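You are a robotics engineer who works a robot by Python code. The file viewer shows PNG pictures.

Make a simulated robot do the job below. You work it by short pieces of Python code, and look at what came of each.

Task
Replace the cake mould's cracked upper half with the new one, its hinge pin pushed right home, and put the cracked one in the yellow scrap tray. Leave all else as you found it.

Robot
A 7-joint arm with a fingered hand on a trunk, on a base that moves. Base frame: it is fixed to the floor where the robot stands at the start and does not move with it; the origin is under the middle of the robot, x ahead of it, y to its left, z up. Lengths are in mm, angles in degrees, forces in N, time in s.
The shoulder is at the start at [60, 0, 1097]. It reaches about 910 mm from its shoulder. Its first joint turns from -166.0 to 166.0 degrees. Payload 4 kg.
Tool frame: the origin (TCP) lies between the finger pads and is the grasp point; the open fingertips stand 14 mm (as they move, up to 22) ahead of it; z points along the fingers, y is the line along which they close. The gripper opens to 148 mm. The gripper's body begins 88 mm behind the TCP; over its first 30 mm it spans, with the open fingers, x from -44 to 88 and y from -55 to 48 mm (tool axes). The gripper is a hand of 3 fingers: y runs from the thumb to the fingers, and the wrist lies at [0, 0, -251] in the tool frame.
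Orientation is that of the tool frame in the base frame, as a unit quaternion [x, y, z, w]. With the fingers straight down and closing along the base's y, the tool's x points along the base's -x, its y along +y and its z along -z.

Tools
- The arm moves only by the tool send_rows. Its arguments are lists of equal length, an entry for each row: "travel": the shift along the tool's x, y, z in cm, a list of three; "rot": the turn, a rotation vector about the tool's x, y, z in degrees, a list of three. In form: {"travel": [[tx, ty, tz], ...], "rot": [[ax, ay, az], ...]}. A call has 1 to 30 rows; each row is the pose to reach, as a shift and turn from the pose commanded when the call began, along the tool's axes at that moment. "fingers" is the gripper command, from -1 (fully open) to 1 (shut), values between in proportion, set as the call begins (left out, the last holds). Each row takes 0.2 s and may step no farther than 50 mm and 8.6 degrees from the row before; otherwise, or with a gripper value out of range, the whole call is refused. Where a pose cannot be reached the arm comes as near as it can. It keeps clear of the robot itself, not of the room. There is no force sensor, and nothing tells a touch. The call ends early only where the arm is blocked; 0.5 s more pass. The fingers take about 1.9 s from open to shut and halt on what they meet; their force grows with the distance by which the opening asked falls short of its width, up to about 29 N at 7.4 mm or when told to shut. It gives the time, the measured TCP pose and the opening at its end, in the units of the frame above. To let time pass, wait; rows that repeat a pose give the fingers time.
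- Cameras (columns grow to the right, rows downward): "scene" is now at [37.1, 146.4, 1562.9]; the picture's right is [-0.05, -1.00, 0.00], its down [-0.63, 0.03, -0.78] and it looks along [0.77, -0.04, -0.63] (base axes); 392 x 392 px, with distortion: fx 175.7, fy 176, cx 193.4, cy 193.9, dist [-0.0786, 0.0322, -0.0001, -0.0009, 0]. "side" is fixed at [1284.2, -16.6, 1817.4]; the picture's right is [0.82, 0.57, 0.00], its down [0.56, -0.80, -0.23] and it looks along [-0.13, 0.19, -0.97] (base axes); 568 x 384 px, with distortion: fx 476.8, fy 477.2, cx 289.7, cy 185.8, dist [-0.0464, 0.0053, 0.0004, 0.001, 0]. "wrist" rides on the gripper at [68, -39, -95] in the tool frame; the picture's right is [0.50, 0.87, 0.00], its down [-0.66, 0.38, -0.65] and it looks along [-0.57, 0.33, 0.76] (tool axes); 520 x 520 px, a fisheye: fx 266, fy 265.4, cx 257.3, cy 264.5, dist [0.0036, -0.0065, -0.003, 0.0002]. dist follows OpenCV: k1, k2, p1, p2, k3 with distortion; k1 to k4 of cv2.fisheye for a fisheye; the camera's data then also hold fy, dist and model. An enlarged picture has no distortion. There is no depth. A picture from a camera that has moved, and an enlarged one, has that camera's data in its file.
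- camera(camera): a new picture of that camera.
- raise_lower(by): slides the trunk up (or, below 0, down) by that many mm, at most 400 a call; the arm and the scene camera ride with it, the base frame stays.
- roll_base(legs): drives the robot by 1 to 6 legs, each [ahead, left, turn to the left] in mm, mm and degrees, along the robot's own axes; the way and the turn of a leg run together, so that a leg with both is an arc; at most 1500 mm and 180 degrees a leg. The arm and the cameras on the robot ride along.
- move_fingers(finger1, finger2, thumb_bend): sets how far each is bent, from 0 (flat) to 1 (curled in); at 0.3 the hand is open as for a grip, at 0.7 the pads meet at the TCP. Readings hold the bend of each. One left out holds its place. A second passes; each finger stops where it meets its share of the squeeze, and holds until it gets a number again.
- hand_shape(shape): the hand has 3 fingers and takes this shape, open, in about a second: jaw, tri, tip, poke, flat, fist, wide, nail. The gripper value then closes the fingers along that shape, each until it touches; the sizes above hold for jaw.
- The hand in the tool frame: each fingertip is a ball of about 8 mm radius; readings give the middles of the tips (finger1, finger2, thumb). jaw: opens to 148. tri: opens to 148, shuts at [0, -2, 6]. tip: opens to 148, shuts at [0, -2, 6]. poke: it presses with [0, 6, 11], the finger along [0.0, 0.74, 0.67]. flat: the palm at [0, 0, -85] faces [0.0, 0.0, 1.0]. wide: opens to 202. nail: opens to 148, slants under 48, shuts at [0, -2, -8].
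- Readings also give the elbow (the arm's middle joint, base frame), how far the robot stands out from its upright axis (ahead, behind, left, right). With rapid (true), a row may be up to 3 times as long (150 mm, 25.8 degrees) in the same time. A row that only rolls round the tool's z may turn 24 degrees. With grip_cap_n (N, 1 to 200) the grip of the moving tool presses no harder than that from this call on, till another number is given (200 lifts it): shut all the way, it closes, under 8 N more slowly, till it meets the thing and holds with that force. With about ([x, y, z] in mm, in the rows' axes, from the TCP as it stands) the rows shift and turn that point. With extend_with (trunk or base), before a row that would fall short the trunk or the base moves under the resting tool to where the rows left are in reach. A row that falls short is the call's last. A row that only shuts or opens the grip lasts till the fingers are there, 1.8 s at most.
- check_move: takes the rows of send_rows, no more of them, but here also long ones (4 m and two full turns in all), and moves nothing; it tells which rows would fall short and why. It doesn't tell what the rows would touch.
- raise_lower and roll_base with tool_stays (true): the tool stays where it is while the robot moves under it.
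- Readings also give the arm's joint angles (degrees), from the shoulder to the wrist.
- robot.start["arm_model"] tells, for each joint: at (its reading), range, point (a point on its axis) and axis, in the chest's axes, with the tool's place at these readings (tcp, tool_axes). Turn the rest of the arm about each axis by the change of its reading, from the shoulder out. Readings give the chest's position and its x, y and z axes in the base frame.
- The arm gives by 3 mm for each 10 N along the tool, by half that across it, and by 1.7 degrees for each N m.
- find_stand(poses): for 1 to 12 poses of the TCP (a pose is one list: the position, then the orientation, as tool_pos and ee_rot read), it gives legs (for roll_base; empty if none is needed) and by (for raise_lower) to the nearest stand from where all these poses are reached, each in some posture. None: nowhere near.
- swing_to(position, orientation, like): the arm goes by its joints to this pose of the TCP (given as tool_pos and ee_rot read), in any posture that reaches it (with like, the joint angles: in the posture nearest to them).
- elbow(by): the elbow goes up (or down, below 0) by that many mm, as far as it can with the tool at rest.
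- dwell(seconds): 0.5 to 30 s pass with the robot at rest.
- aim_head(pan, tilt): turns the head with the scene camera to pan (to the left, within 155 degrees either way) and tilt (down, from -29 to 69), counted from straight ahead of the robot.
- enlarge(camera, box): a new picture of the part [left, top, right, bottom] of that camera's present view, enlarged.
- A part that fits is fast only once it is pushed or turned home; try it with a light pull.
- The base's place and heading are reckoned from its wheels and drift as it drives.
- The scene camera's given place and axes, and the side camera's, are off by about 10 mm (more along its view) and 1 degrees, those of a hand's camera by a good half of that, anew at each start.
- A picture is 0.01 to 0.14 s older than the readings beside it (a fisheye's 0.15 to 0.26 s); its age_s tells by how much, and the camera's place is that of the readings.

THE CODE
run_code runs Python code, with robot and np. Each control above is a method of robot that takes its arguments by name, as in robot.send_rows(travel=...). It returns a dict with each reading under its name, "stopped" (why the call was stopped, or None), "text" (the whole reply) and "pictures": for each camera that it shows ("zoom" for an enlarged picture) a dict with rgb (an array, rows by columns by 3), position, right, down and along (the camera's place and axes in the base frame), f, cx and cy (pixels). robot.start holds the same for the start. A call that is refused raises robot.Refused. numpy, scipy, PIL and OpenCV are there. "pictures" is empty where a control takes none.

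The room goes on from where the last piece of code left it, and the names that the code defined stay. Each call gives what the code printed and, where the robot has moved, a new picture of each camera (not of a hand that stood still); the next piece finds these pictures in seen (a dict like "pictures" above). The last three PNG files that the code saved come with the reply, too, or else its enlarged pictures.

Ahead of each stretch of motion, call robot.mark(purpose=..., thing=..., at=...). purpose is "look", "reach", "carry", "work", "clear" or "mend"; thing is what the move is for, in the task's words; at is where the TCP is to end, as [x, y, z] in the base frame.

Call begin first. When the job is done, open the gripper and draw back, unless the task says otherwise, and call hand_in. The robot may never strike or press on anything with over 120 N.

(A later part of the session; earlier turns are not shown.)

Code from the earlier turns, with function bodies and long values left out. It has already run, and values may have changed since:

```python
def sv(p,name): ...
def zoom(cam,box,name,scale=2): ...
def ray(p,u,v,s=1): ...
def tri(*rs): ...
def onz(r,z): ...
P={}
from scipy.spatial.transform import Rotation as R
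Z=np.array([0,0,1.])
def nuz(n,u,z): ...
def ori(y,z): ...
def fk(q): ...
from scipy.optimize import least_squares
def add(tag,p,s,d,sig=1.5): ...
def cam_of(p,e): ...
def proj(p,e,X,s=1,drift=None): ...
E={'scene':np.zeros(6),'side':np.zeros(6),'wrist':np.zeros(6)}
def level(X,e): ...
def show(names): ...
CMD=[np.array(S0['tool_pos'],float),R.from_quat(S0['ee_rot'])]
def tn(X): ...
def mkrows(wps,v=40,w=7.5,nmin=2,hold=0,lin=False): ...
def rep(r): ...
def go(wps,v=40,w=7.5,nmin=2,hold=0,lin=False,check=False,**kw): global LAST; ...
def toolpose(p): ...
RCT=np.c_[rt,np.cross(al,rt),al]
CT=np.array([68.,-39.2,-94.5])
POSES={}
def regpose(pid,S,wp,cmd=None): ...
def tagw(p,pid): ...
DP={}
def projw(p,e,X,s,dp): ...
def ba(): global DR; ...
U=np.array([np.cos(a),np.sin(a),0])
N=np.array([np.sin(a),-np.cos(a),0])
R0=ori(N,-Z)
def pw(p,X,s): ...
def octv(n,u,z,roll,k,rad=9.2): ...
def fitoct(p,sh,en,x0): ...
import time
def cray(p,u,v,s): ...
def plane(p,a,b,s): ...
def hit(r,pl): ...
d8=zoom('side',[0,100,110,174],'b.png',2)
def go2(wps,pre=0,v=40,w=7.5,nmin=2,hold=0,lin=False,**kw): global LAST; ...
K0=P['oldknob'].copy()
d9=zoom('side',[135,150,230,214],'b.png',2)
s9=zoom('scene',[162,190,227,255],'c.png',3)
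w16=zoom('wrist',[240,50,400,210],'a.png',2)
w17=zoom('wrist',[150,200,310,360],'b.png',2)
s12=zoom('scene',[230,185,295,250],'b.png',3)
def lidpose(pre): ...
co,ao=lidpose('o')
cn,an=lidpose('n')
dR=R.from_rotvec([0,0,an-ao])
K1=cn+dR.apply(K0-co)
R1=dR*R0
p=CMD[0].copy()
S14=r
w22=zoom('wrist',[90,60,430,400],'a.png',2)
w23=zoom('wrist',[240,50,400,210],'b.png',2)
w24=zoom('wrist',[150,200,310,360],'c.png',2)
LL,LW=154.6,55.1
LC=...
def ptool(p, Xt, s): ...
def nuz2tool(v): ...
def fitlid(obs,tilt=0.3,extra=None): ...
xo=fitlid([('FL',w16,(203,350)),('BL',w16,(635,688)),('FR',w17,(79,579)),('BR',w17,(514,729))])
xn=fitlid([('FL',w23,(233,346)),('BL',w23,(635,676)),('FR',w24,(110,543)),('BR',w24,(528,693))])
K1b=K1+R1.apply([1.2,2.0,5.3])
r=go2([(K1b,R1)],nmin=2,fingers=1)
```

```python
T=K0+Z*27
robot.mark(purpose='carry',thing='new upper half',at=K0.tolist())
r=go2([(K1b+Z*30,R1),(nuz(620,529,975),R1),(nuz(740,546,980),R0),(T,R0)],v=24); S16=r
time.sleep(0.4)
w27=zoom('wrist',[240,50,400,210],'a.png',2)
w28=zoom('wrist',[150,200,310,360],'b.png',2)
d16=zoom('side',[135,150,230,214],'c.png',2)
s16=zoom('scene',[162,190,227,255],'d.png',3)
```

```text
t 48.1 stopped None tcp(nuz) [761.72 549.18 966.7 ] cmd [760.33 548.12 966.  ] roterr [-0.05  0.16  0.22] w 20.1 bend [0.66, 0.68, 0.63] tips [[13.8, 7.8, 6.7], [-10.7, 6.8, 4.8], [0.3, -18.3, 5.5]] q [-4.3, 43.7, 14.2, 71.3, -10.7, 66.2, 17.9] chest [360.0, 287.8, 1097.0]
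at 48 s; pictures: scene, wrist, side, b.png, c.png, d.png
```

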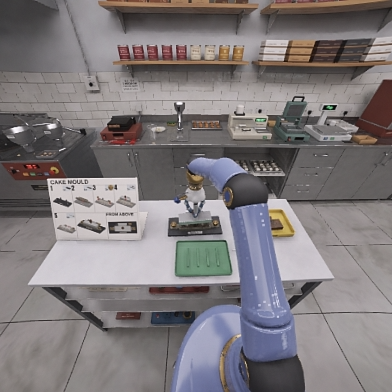

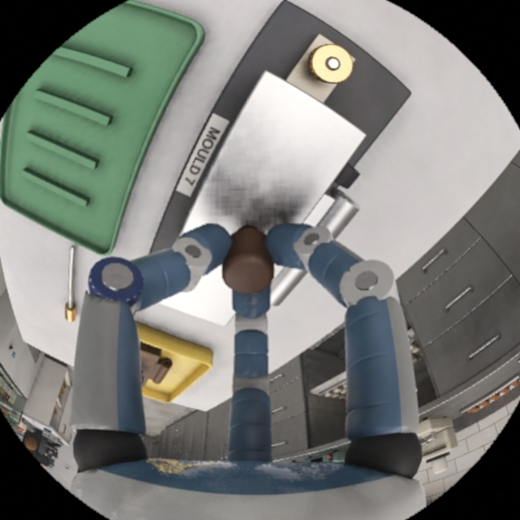

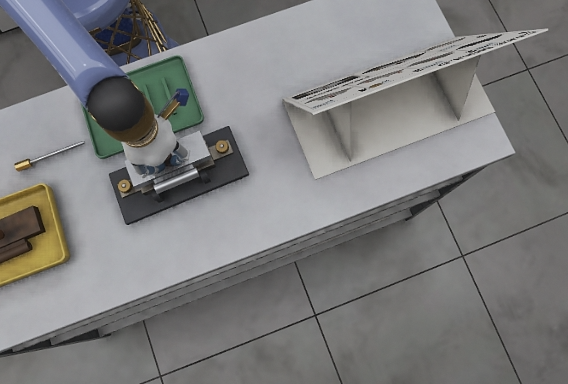

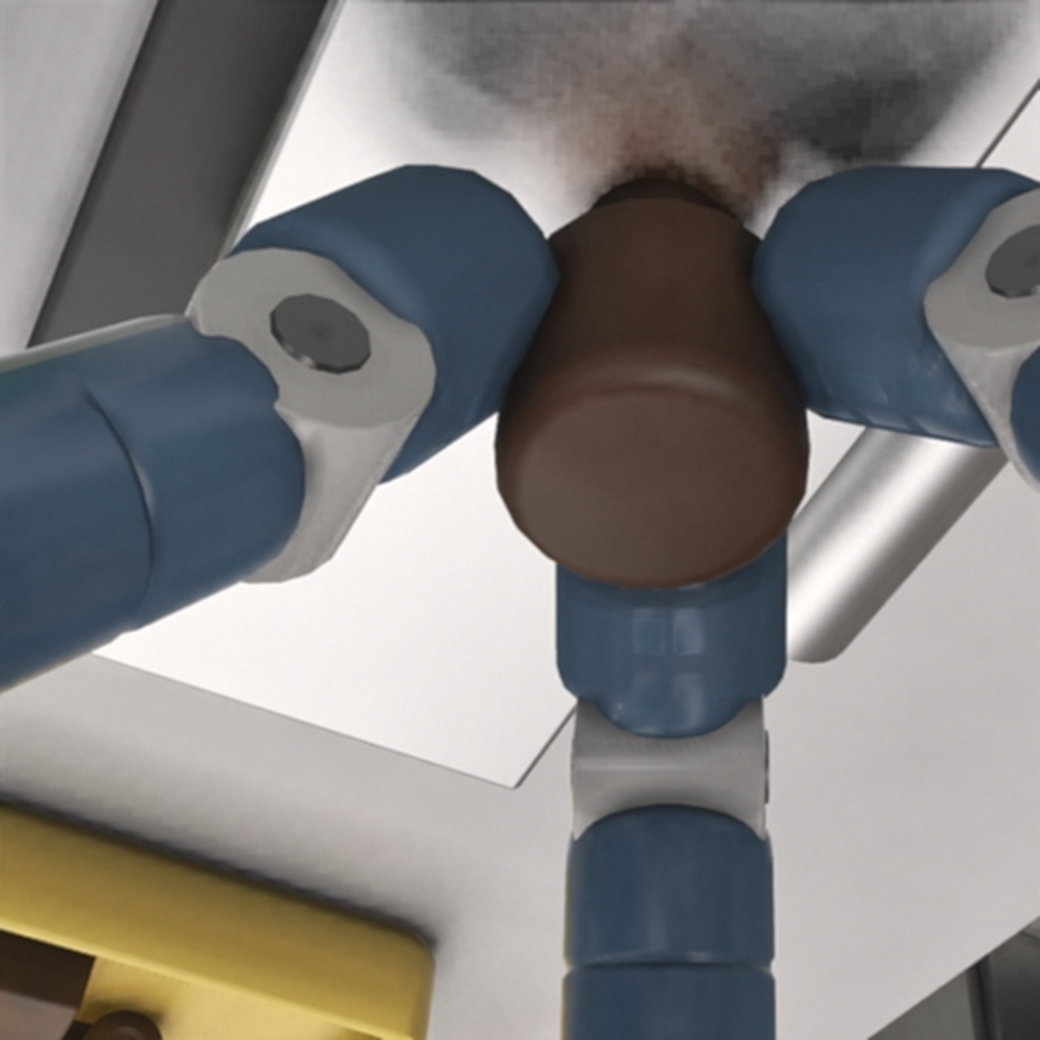

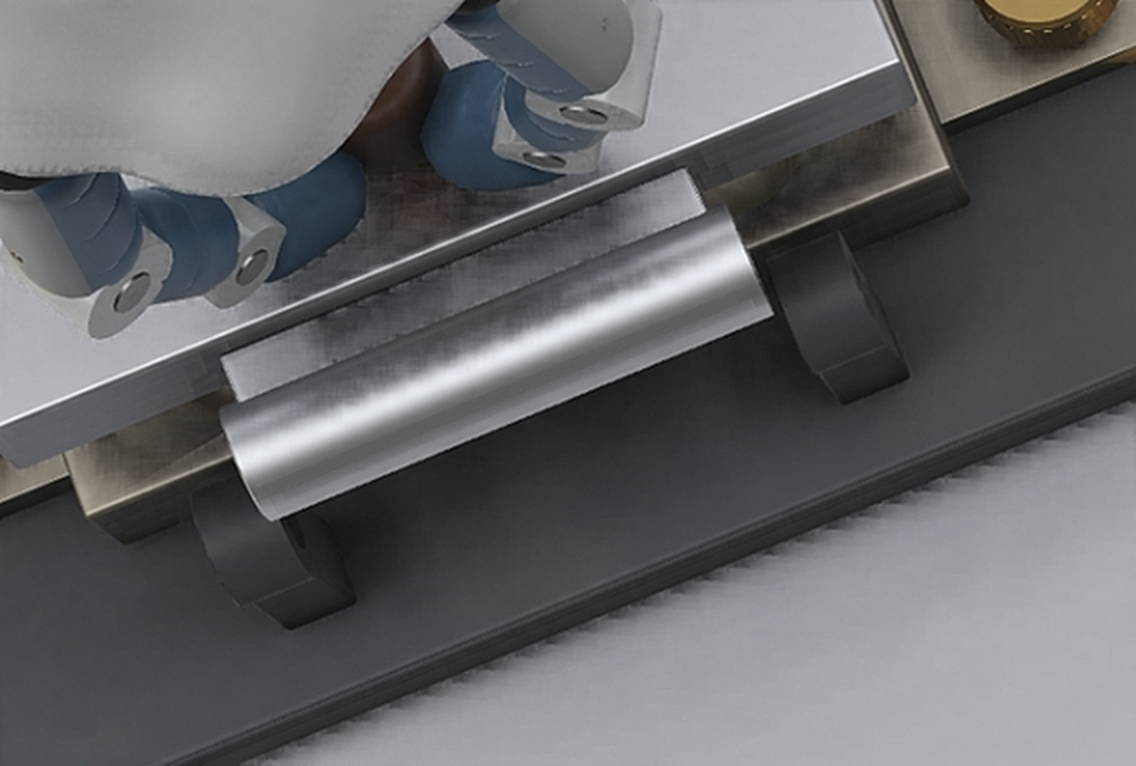

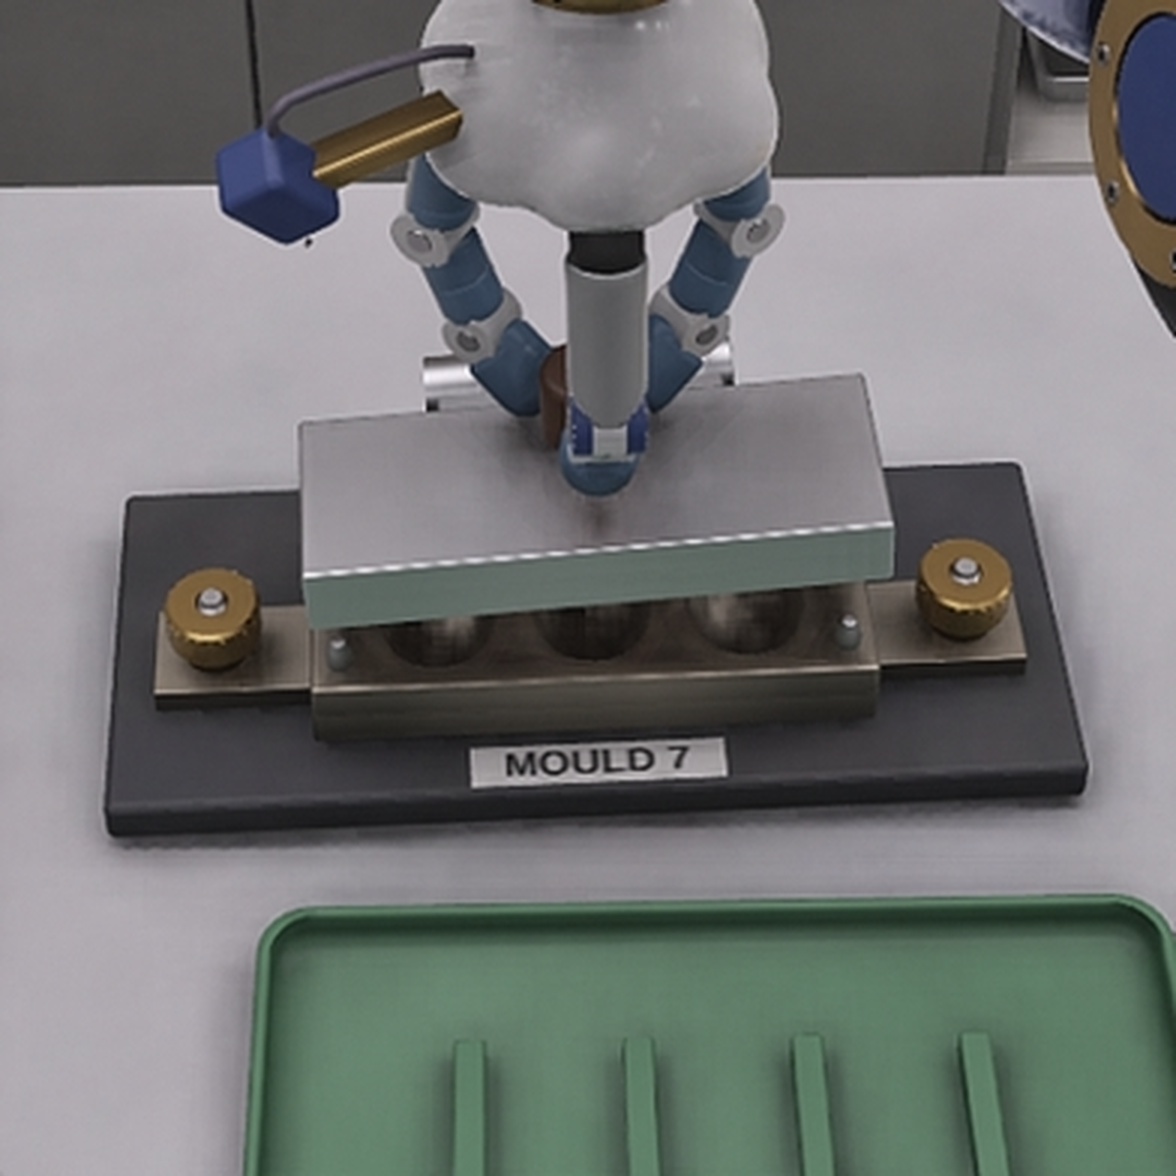

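View /workdir/runs/start0/a.png

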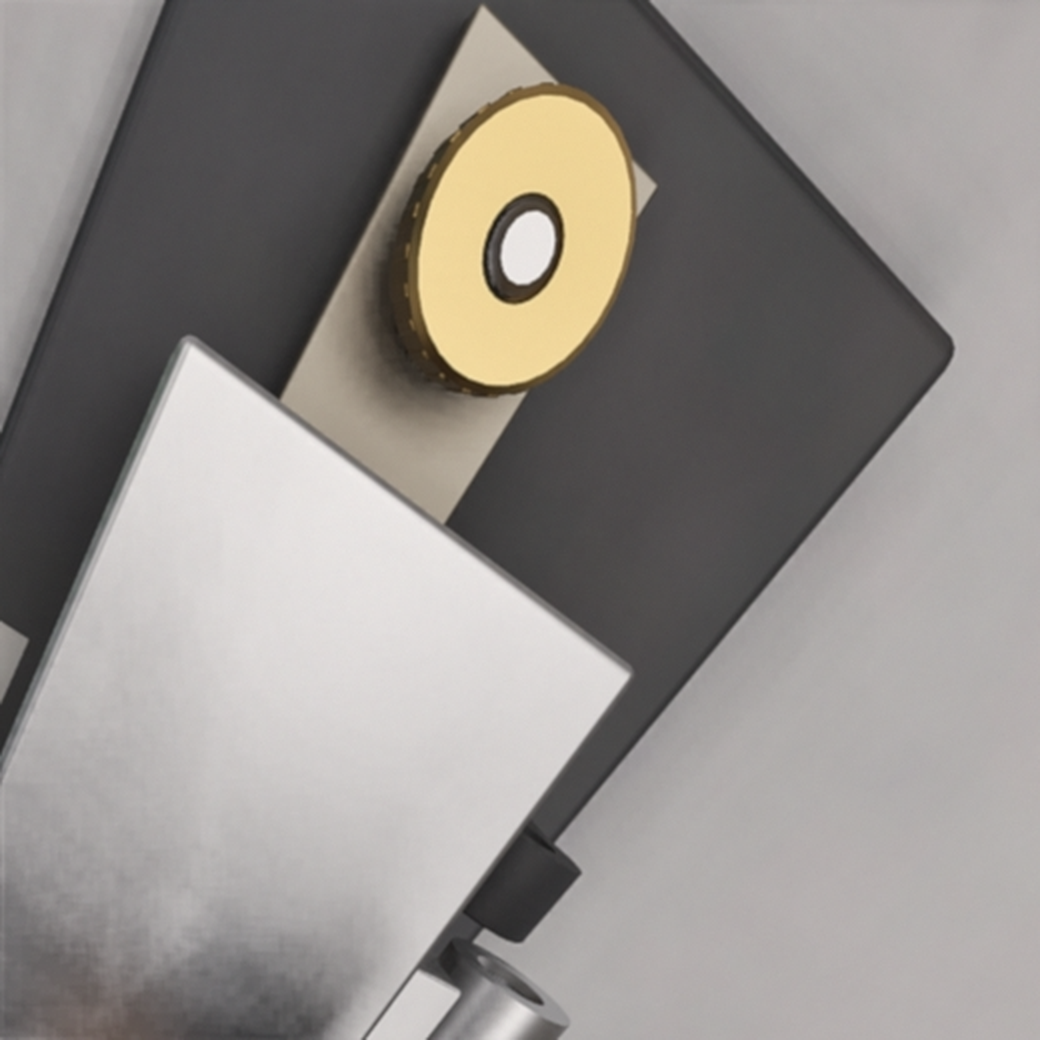

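```python
regpose('S16',S16,w27,CMD[0]); DP['S16']=np.zeros(3)
for p in (w27,w28): tagw(p,'S16')
B=np.c_[N,U,Z]
def lidw(x,q): return np.array(co)+B@(x[:3]+R.from_rotvec(np.radians(x[3:6])).apply(q))
FE={k:v.copy() for k,v in LC.items()}
for k,uv,zz in [('b1',(272,462),-7.5),('b2',(316,571),-13.5),('b3',(762,267),-7.5),('b4',(806,375),-13.5)]:
    FE[k]=B.T@(onz(cray(d9,*uv,2),co[2]+zz)-co); print(k,FE[k])
def fitw(obs,anch,pid,bias=None):
    def f(x):
        DP[pid]=x[6:9]; o=[]
        for k,p,s,uv,sg,tag in obs: o+=list((pw(p,lidw(x,FE[k]),s)-uv-(bias.get((k,tag),0) if bias else 0))/sg)
        for k,p,s,uv,sg,tag in anch: o+=list((pw(p,P[k],s)-uv-(bias.get((k,tag),0) if bias else 0))/sg)
        return o+list(x[6:9]/1.0)
    s=least_squares(f,np.zeros(9)); f(s.x); return s.x,s.fun
o_old=[('FL',s9,3,(309,637),1.5,'c'),('FR',s9,3,(883,614),1.5,'c'),('BR',s9,3,(860,463),1.5,'c'),('BL',s9,3,(309,485),1.5,'c'),
('BL',d9,2,(930,131),2,'d'),('b1',d9,2,(272,462),2,'d'),('b2',d9,2,(316,571),2,'d'),('b3',d9,2,(762,267),2,'d'),('b4',d9,2,(806,375),2,'d'),
('FL',w16,2,(203,350),3,'w'),('BL',w16,2,(635,688),3,'w'),('BR',w17,2,(514,729),3,'w')]
a_old=[('studL',w16,2,(600,210),3,'w')]
XO,ro=fitw(o_old,a_old,'S9'); print(XO,ro)
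bias={(o[0],o[5]):ro[2*i:2*i+2]*o[4] for i,o in enumerate(o_old+a_old)}
o_new=[('FL',s16,3,(304,577),1.5,'c'),('FR',s16,3,(893,523),1.5,'c'),('BR',s16,3,(863,374),1.5,'c'),('BL',s16,3,(300,423),1.5,'c'),
('BL',d16,2,(899,60),2,'d'),('b1',d16,2,(220,410),2,'d'),('b2',d16,2,(275,521),2,'d'),('b3',d16,2,(728,206),2,'d'),('b4',d16,2,(773,315),2,'d'),
('FL',w27,2,(189,335),3,'w'),('BL',w27,2,(634,673),3,'w'),('BR',w28,2,(517,788),3,'w')]
XN,rn=fitw(o_new,[('studL',w27,2,(529,247),3,'w')],'S16',bias); print(XN,rn); print('diff',XN[:6]-XO[:6])
```

```text
b1 [ 35.22 -43.19  -7.5 ]
b2 [ 53.65 -43.65 -13.5 ]
b3 [35.6  43.16 -7.5 ]
b4 [ 54.03  42.93 -13.5 ]
[-0.07 -0.03  0.09  0.   -0.05  0.15  0.99 -1.25  0.82] [-0.74  0.7   0.67 -0.3  -1.46  0.    0.11  0.07 -0.79  0.98  0.12 -0.01
  0.25 -0.05 -0.08 -0.63  0.05 -0.67  0.23  0.23  0.11  0.76 -0.21 -0.12
  0.11 -0.41  0.99 -1.25  0.82]
[-1.24  0.72 32.1  -2.56  0.39  1.55 -0.05 -0.84 -0.59] [-0.16 -1.02 -1.02  0.55 -0.35  0.45 -0.51  0.75  1.29  0.72  0.25  0.08
 -3.8   0.86  0.04 -1.21  0.81 -0.2  -1.44  0.49  0.65 -0.25  1.55 -0.16
 -0.29 -0.13 -0.05 -0.84 -0.59]
diff [-1.17  0.75 32.01 -2.56  0.44  1.4 ]
at 48 s; pictures: none, as the robot has not moved
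```

```python
import cv2
def shift(p,q,box=None):
    a=cv2.cvtColor(np.array(p['rgb']).astype(np.uint8),cv2.COLOR_RGB2GRAY).astype(np.float32); b=cv2.cvtColor(np.array(q['rgb']).astype(np.uint8),cv2.COLOR_RGB2GRAY).astype(np.float32)
    if box: l,t,r_,bb=box; a=a[t:bb,l:r_]; b=b[t:bb,l:r_]
    Wm=np.eye(2,3,dtype=np.float32); cc,Wm=cv2.findTransformECC(cv2.GaussianBlur(a,(0,0),1.5),cv2.GaussianBlur(b,(0,0),1.5),Wm,cv2.MOTION_TRANSLATION); return Wm[:,2],cc
w27b=zoom('wrist',[240,50,400,210],'a.png',2); d16b=zoom('side',[135,150,230,214],'b.png',2); s16b=zoom('scene',[162,190,227,255],'c.png',3)
print(w27['age_s'],w27b['age_s'],shift(w27,w27b,(180,30,340,200)),shift(w27,w27b,(60,150,140,230)),shift(d16,d16b,(100,90,390,230)),shift(s16,s16b,(90,120,305,200)))
print(robot.camera(camera='wrist')['time'])
```

```text
0.238 0.238 (array([0.01, 0.  ], dtype=float32), 0.9999554337996622) (array([-0.  ,  0.01], dtype=float32), 0.9999935583047127) (array([-0.01, -0.  ], dtype=float32), 0.9999879782107561) (array([ 0.  , -0.01], dtype=float32), 0.9999754016620257)
Traceback (most recent call last):
  File "code43", line 8, in <module>
    print(robot.camera(camera='wrist')['time'])
          ~~~~~~~~~~~~~~~~~~~~~~~~~~~~^^^^^^^^
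KeyError: 'time'
at 48 s; pictures: a.png, b.png, c.png
```

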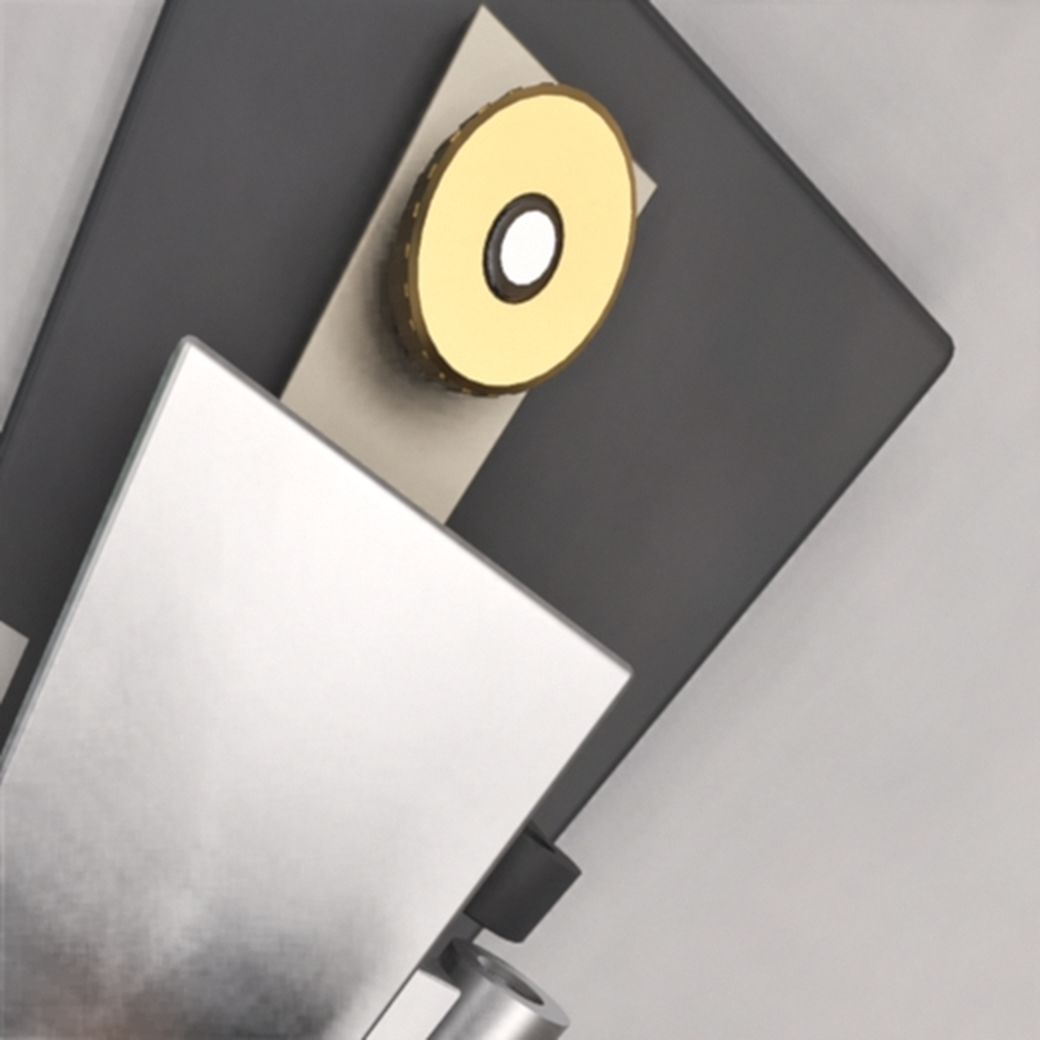

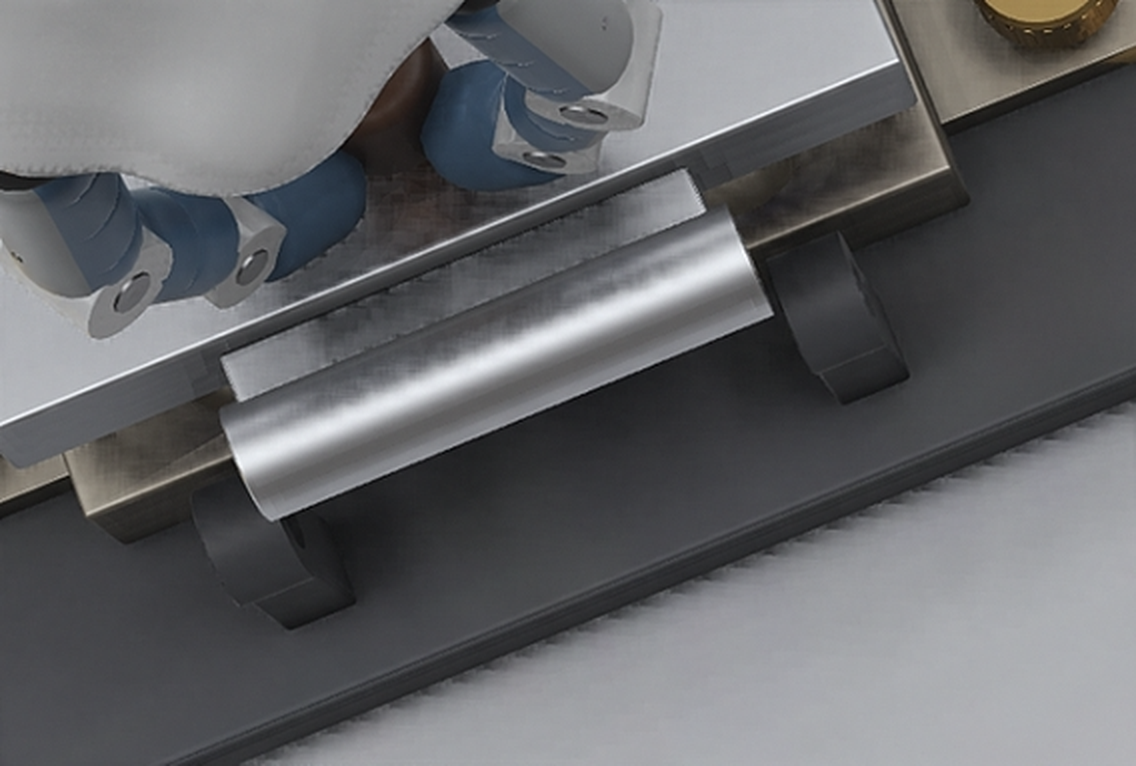

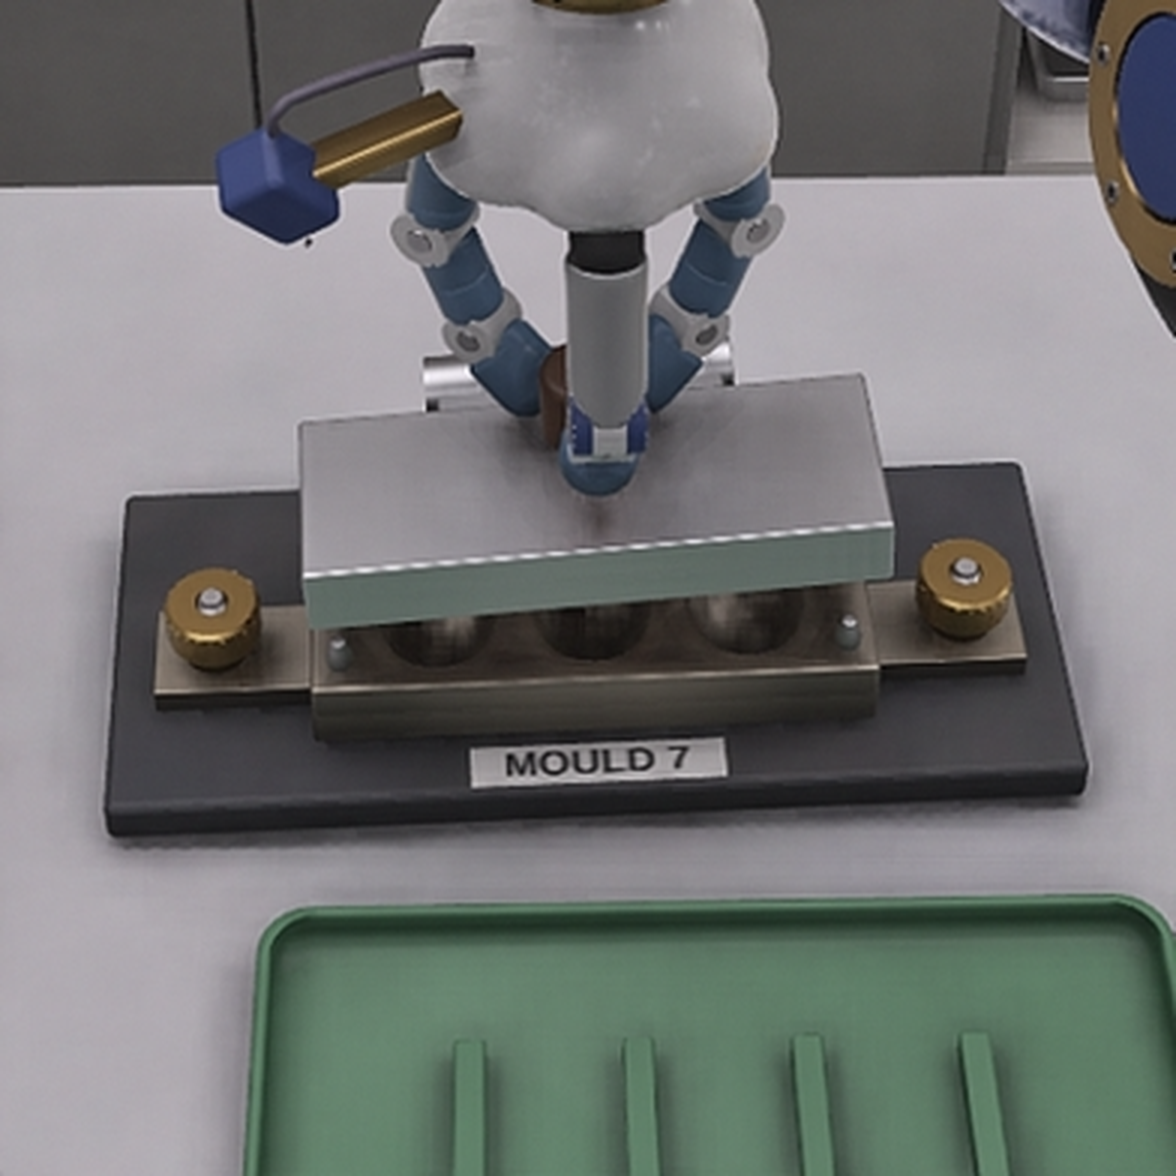

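```python
def fitw(obs,anch,pid,bias=None,sp=3.0):
    def f(x):
        DP[pid]=x[6:9]; o=[]
        for k,p,s,uv,sg,tag in obs: o+=list((pw(p,lidw(x,FE[k]),s)-uv-(bias.get((k,tag),0) if bias else 0))/sg)
        for k,p,s,uv,sg,tag in anch: o+=list((pw(p,P[k],s)-uv-(bias.get((k,tag),0) if bias else 0))/sg)
        return o+list(x[6:9]/sp)
    s=least_squares(f,np.zeros(9)); f(s.x); return s.x,s.fun
XN,rn=fitw([o for o in o_new if o[0]!='b2'],[('studL',w27,2,(529,247),3,'w')],'S16',bias); print(XN,rn); print('diff',XN[:6]-XO[:6])
def lidtarget(XN,h,cmd):
    Rn=R.from_matrix(B)*R.from_rotvec(np.radians(XN[3:6]))*R.from_matrix(B).inv(); Ro=R.from_matrix(B)*R.from_rotvec(np.radians(XO[3:6]))*R.from_matrix(B).inv()
    D=Ro*Rn.inv(); cN=co+B@XN[:3]; cO=co+B@XO[:3]+Z*h
    return cO+D.apply(cmd[0]-cN), D*cmd[1]
print(np.linalg.det(B))
c0=[CMD[0].copy(),CMD[1]]
W=[lidtarget(XN,h,c0) for h in (25,12)]
print([tn(w[0]) for w in W])
r=go2(W,v=5,w=1.5,hold=2,lin=True); S17=r
w29=zoom('wrist',[240,50,400,210],'a.png',2)
d17=zoom('side',[135,150,230,214],'b.png',2)
s17=zoom('scene',[162,190,227,255],'c.png',3)
```

```text
[-1.32  0.62 32.23 -2.74  0.01  1.43 -0.15 -0.93 -0.18] [ 0.01 -0.67 -0.81  0.67  0.13 -0.11 -0.15  0.48  0.92  1.09 -0.85 -0.42
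 -0.56 -0.99  0.03  0.11 -0.94  0.49  0.49 -0.22  1.    0.03 -0.26 -0.41
 -0.05 -0.31 -0.06]
diff [-1.25  0.66 32.14 -2.74  0.06  1.28]
1.0000000000000002
[array([761.54, 546.25, 958.81]), array([761.54, 546.25, 945.81])]
t 50.0 stopped None tcp(nuz) [761.17 547.64 946.8 ] cmd [761.54 546.25 945.81] roterr [-0.03  0.01  0.16] w 20.0 bend [0.66, 0.68, 0.63] tips [[13.8, 7.8, 6.7], [-10.7, 6.8, 4.8], [0.3, -18.3, 5.5]] q [-2.4, 44.7, 14.9, 73.5, -8.8, 62.5, 17.2] chest [360.1, 287.7, 1097.0]
at 50 s; pictures: scene, wrist, side, a.png, b.png, c.png
```

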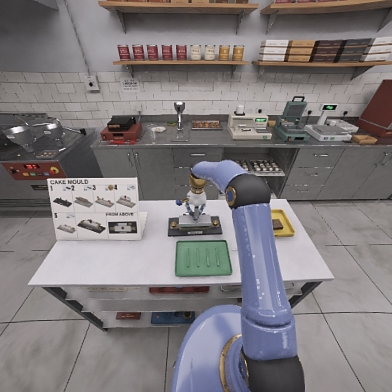

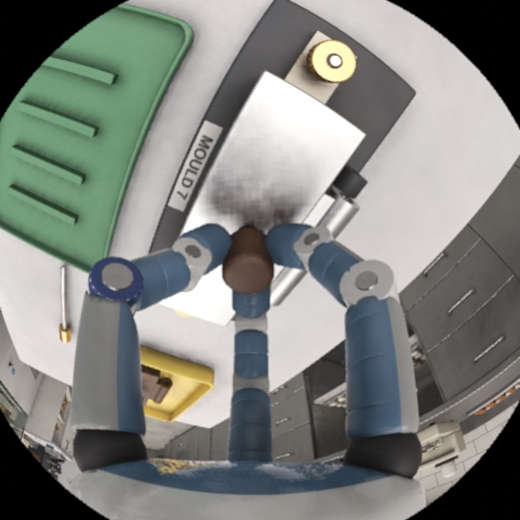

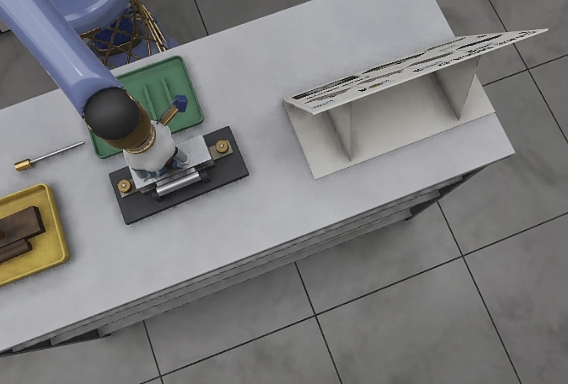

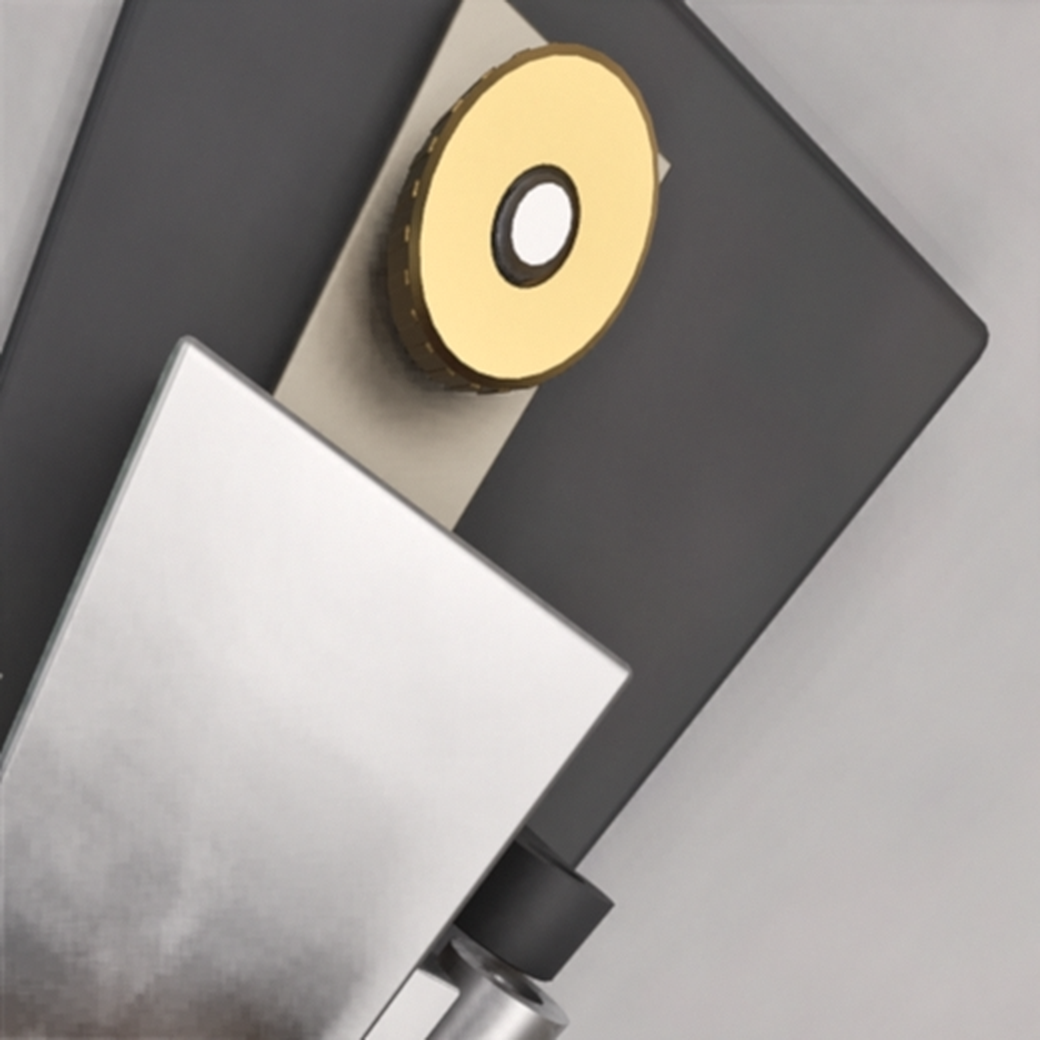

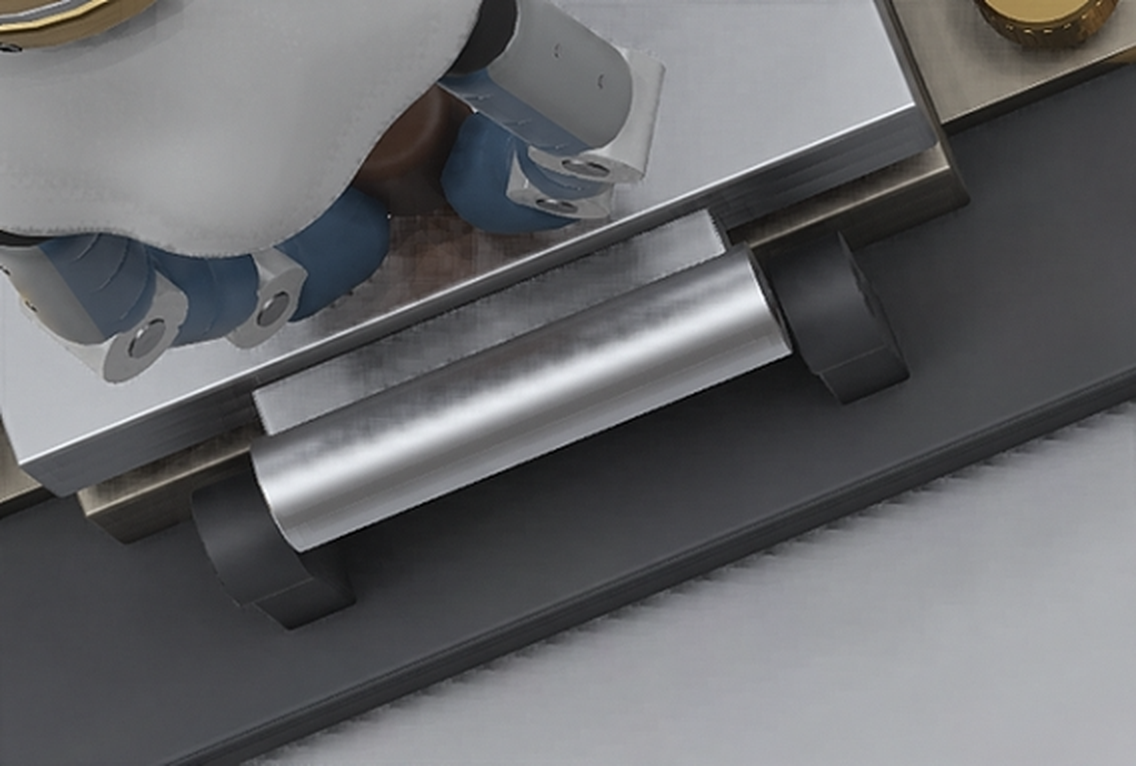

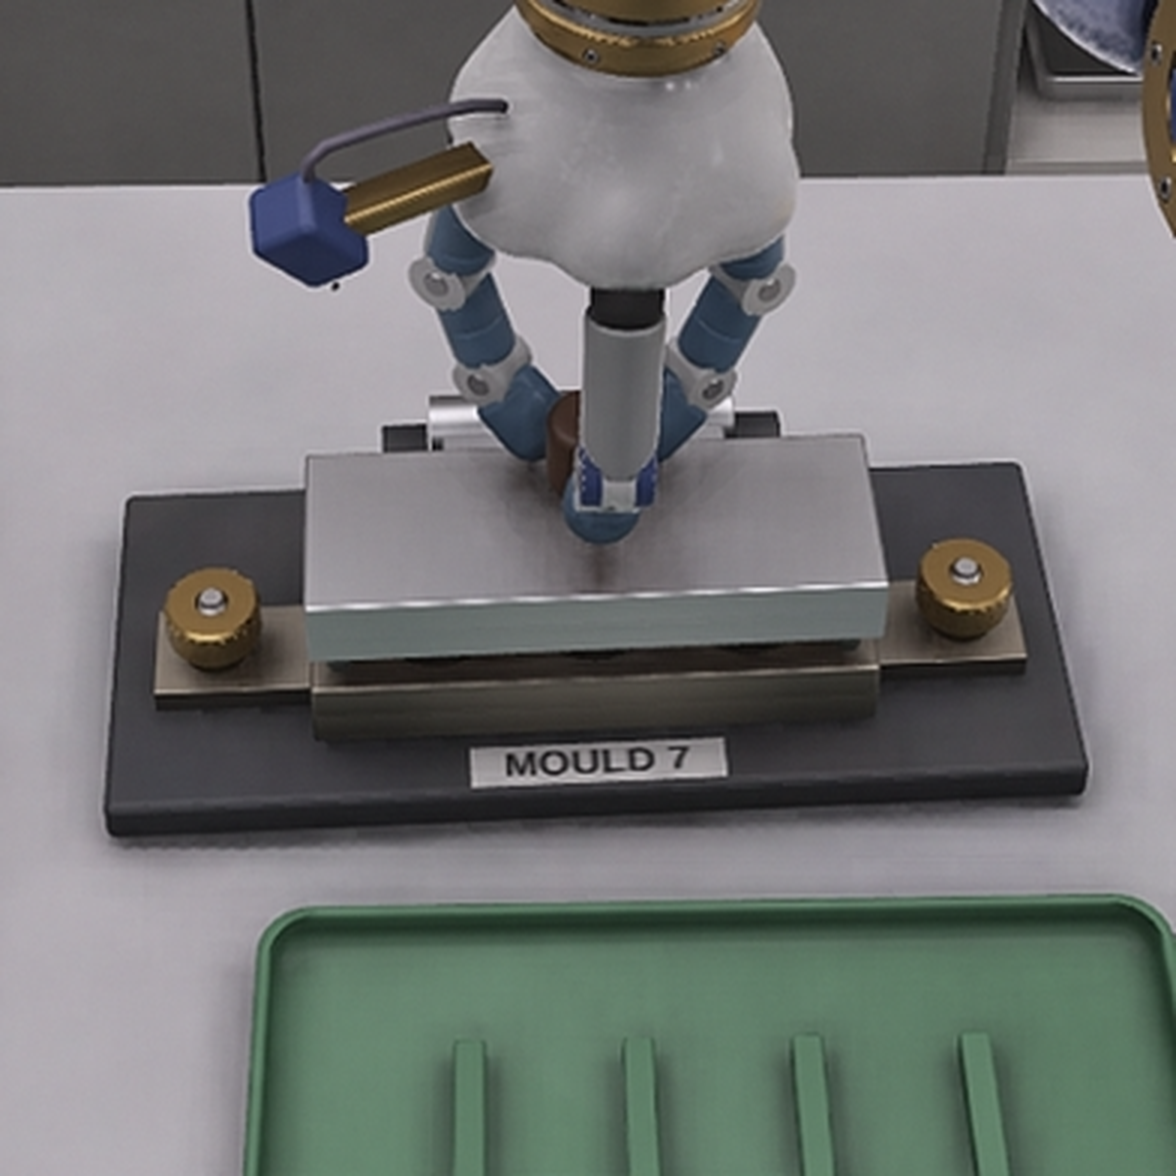

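```python
regpose('S17',S17,w29,CMD[0]); DP['S17']=np.zeros(3); tagw(w29,'S17')
w28c=dict(w28); w28c.update({k:w29[k] for k in ('right','down','along','position','pid')})
o2=[('FL',s17,3,(306,607),1.5,'c'),('FR',s17,3,(887,583),1.5,'c'),('BR',s17,3,(863,434),1.5,'c'),('BL',s17,3,(306,456),1.5,'c'),
('BL',d17,2,(915,103),2,'d'),('b1',d17,2,(250,440),2,'d'),('b3',d17,2,(746,243),2,'d'),('b4',d17,2,(792,352),2,'d'),
('FL',w29,2,(188,335),3,'w'),('BL',w29,2,(633,673),3,'w'),('BR',w28c,2,(517,788),3,'w')]
XN,rn=fitw(o2,[('studL',w29,2,(542,224),3,'w')],'S17',bias); print(XN,rn); print('diff',XN[:6]-XO[:6])
```

```text
[-0.72  0.1  13.47 -0.03  0.81  0.19  0.37 -1.16  0.63] [ 0.09 -0.15 -0.21  0.17 -0.06  0.06  0.19  0.37  0.61  0.77 -0.31 -0.12
 -0.01 -0.46 -0.61 -0.28 -0.56  0.15  0.73 -0.07  0.48 -0.05 -0.45 -0.03
  0.12 -0.39  0.21]
diff [-0.65  0.14 13.38 -0.03  0.85  0.04]
at 50 s; pictures: none, as the robot has not moved
```

```python
XN2=XN.copy(); XN2[4]=XO[4]+0.5; XN2[0]=XO[0]-0.5
c0=[CMD[0].copy(),CMD[1]]
W=[lidtarget(XN2,h,c0) for h in (10,-0.8)]
robot.mark(purpose='carry',thing='new upper half',at=W[-1][0].tolist())
r=go2(W,v=3.5,w=1.5,hold=1,lin=True); S18=r
w30=zoom('wrist',[240,50,400,210],'a.png',2)
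d18=zoom('side',[135,150,230,214],'b.png',2)
s18=zoom('scene',[162,190,227,255],'c.png',3)
```

```text
t 51.7 stopped None tcp(nuz) [763.95 545.74 933.6 ] cmd [761.85 546.09 931.7 ] roterr [0.23 0.08 0.35] w 20.0 bend [0.66, 0.68, 0.63] tips [[13.8, 7.8, 6.7], [-12.0, 6.5, 5.0], [0.3, -18.3, 5.5]] q [-2.1, 45.4, 14.8, 74.6, -8.7, 60.1, 16.9] chest [359.6, 289.3, 1096.3]
at 52 s; pictures: scene, wrist, side, a.png, b.png, c.png
```

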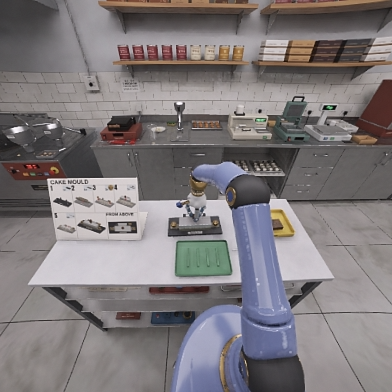

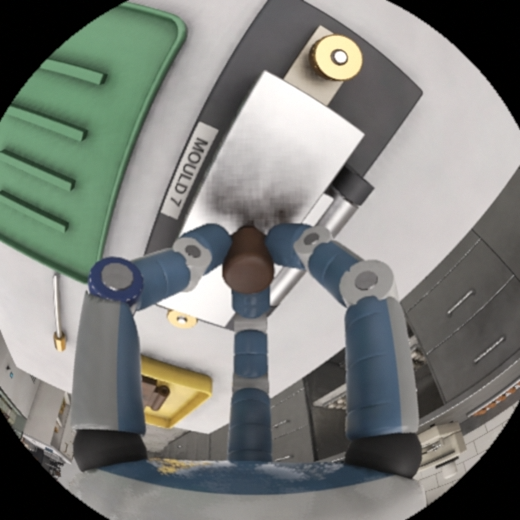

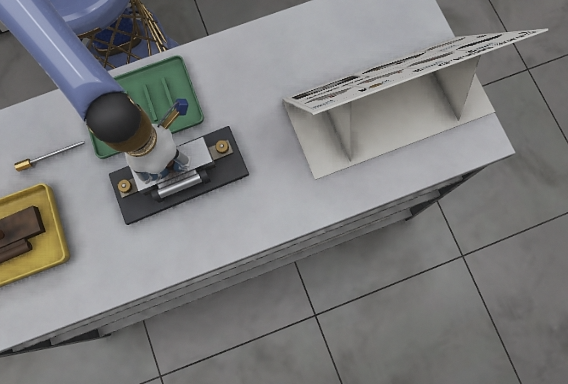

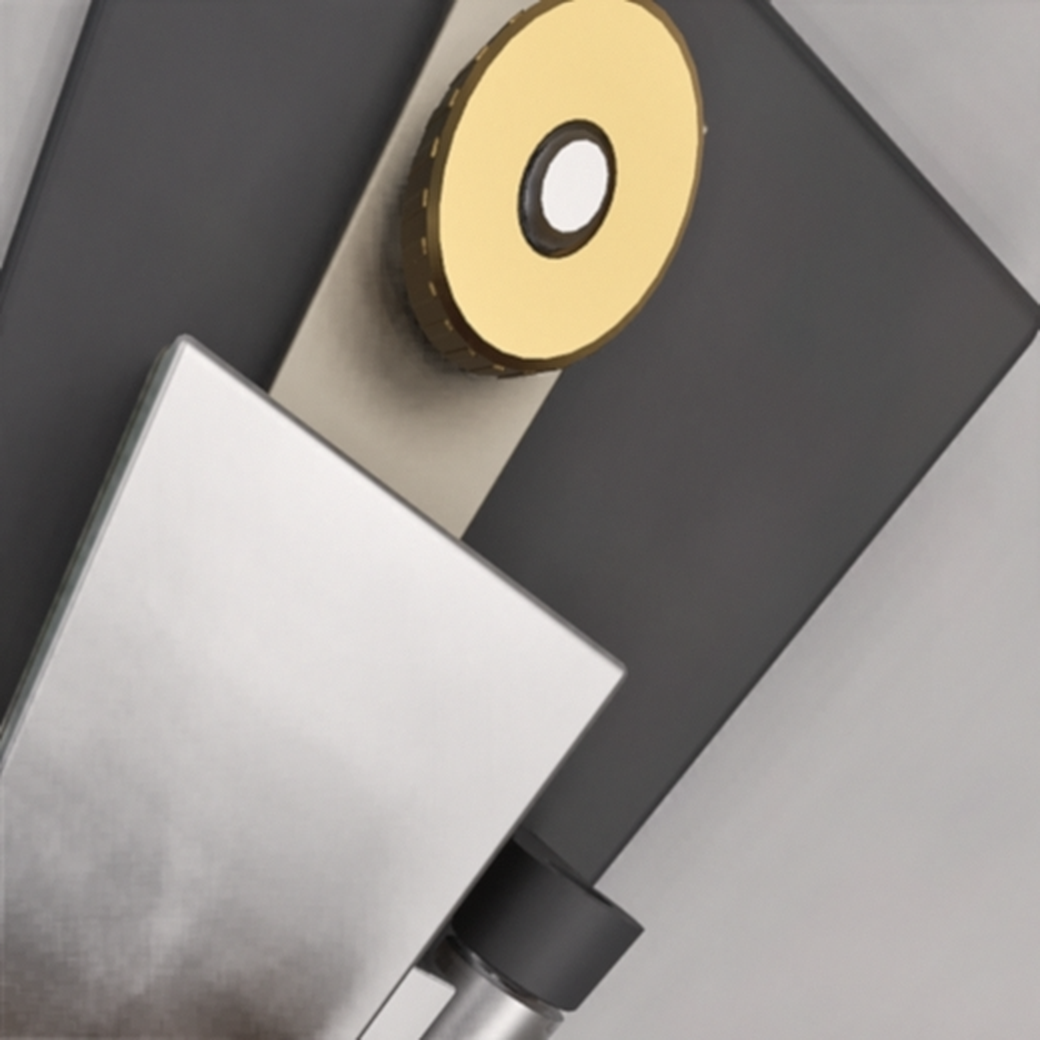

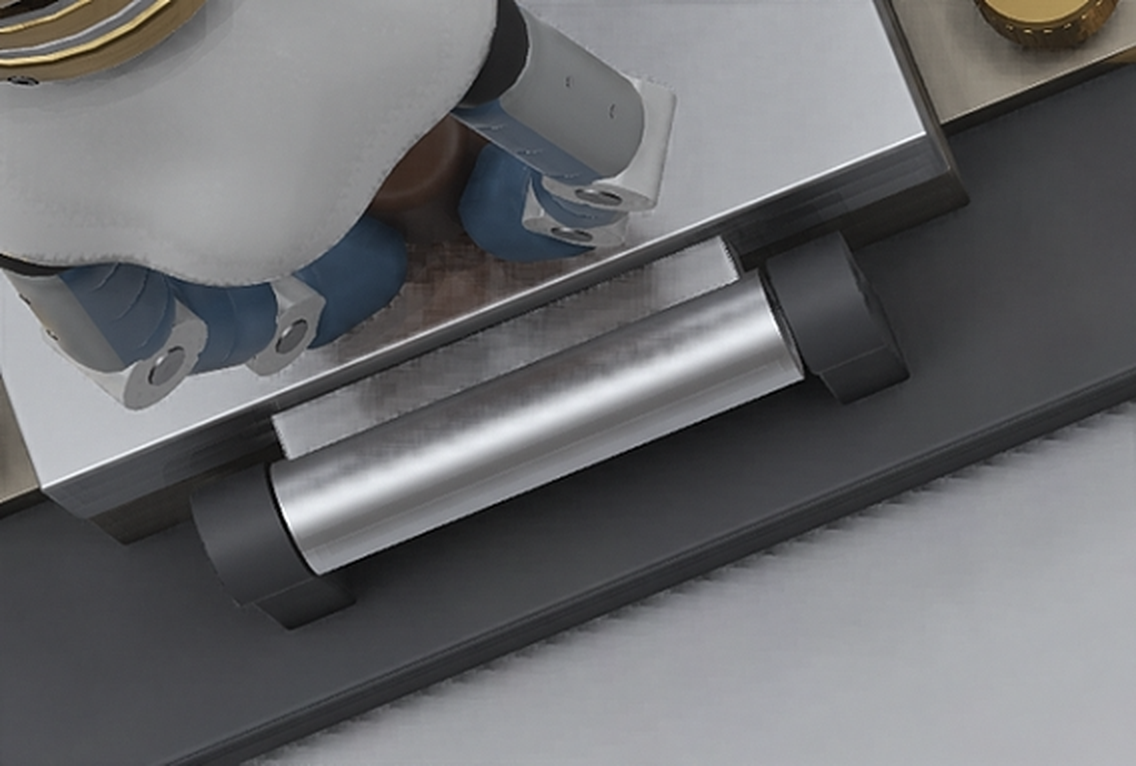

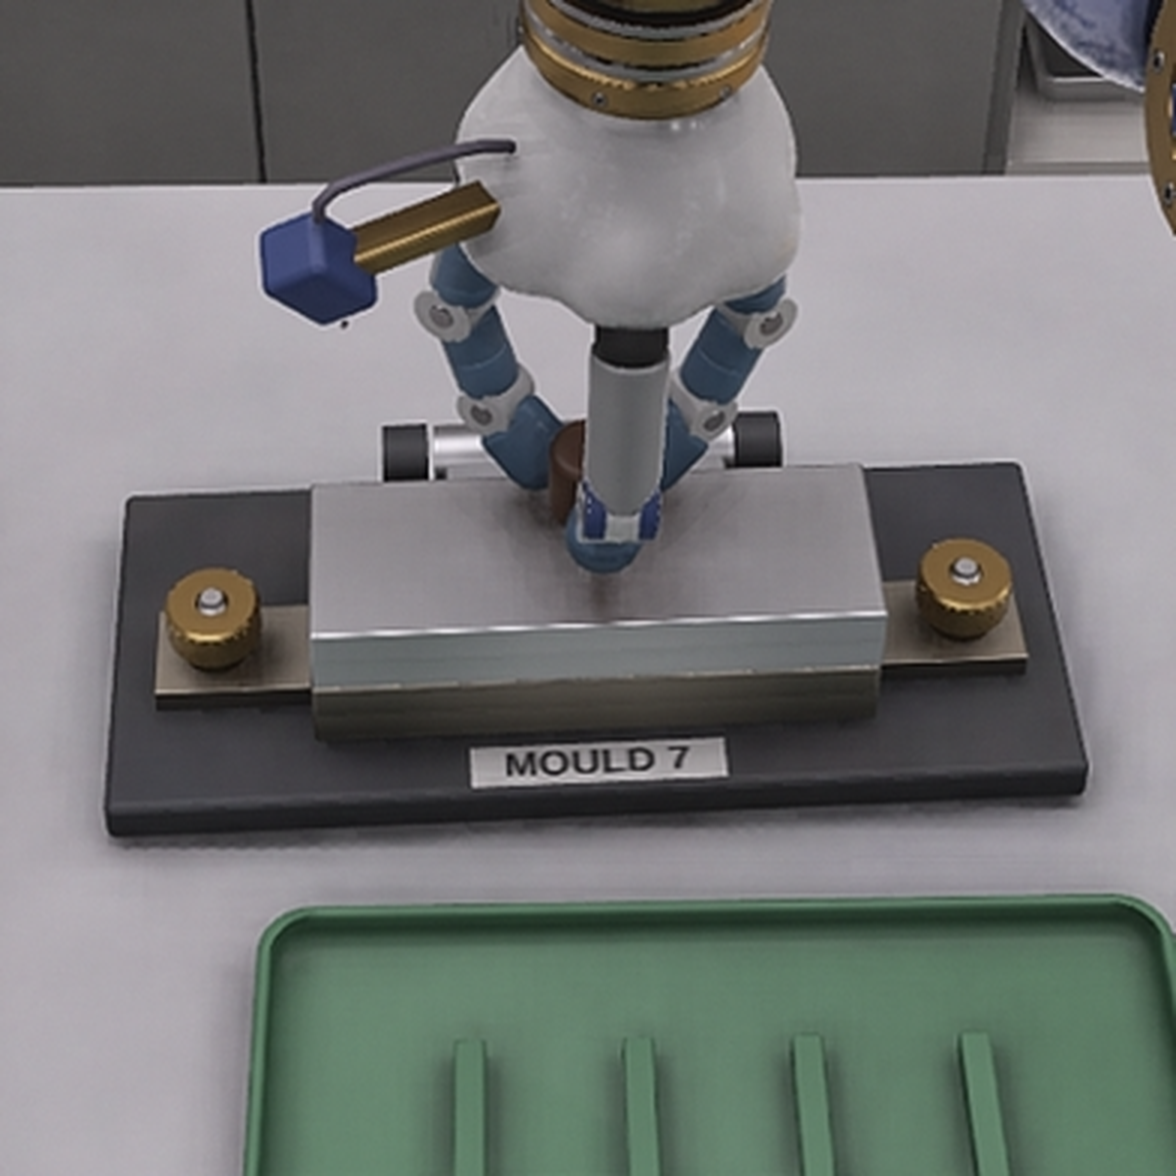

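```python
d19=zoom('side',[3,122,98,186],'a.png',2)
print('tip',[tn(x) if i==0 else x for i,x in enumerate(tri(cray(s12,40,1149,3),cray(d8,877,436,2)))])
```

```text
tip [array([615.17, 384.15, 855.68]), [0.1, 0.1]]
at 52 s; pictures: a.png
```

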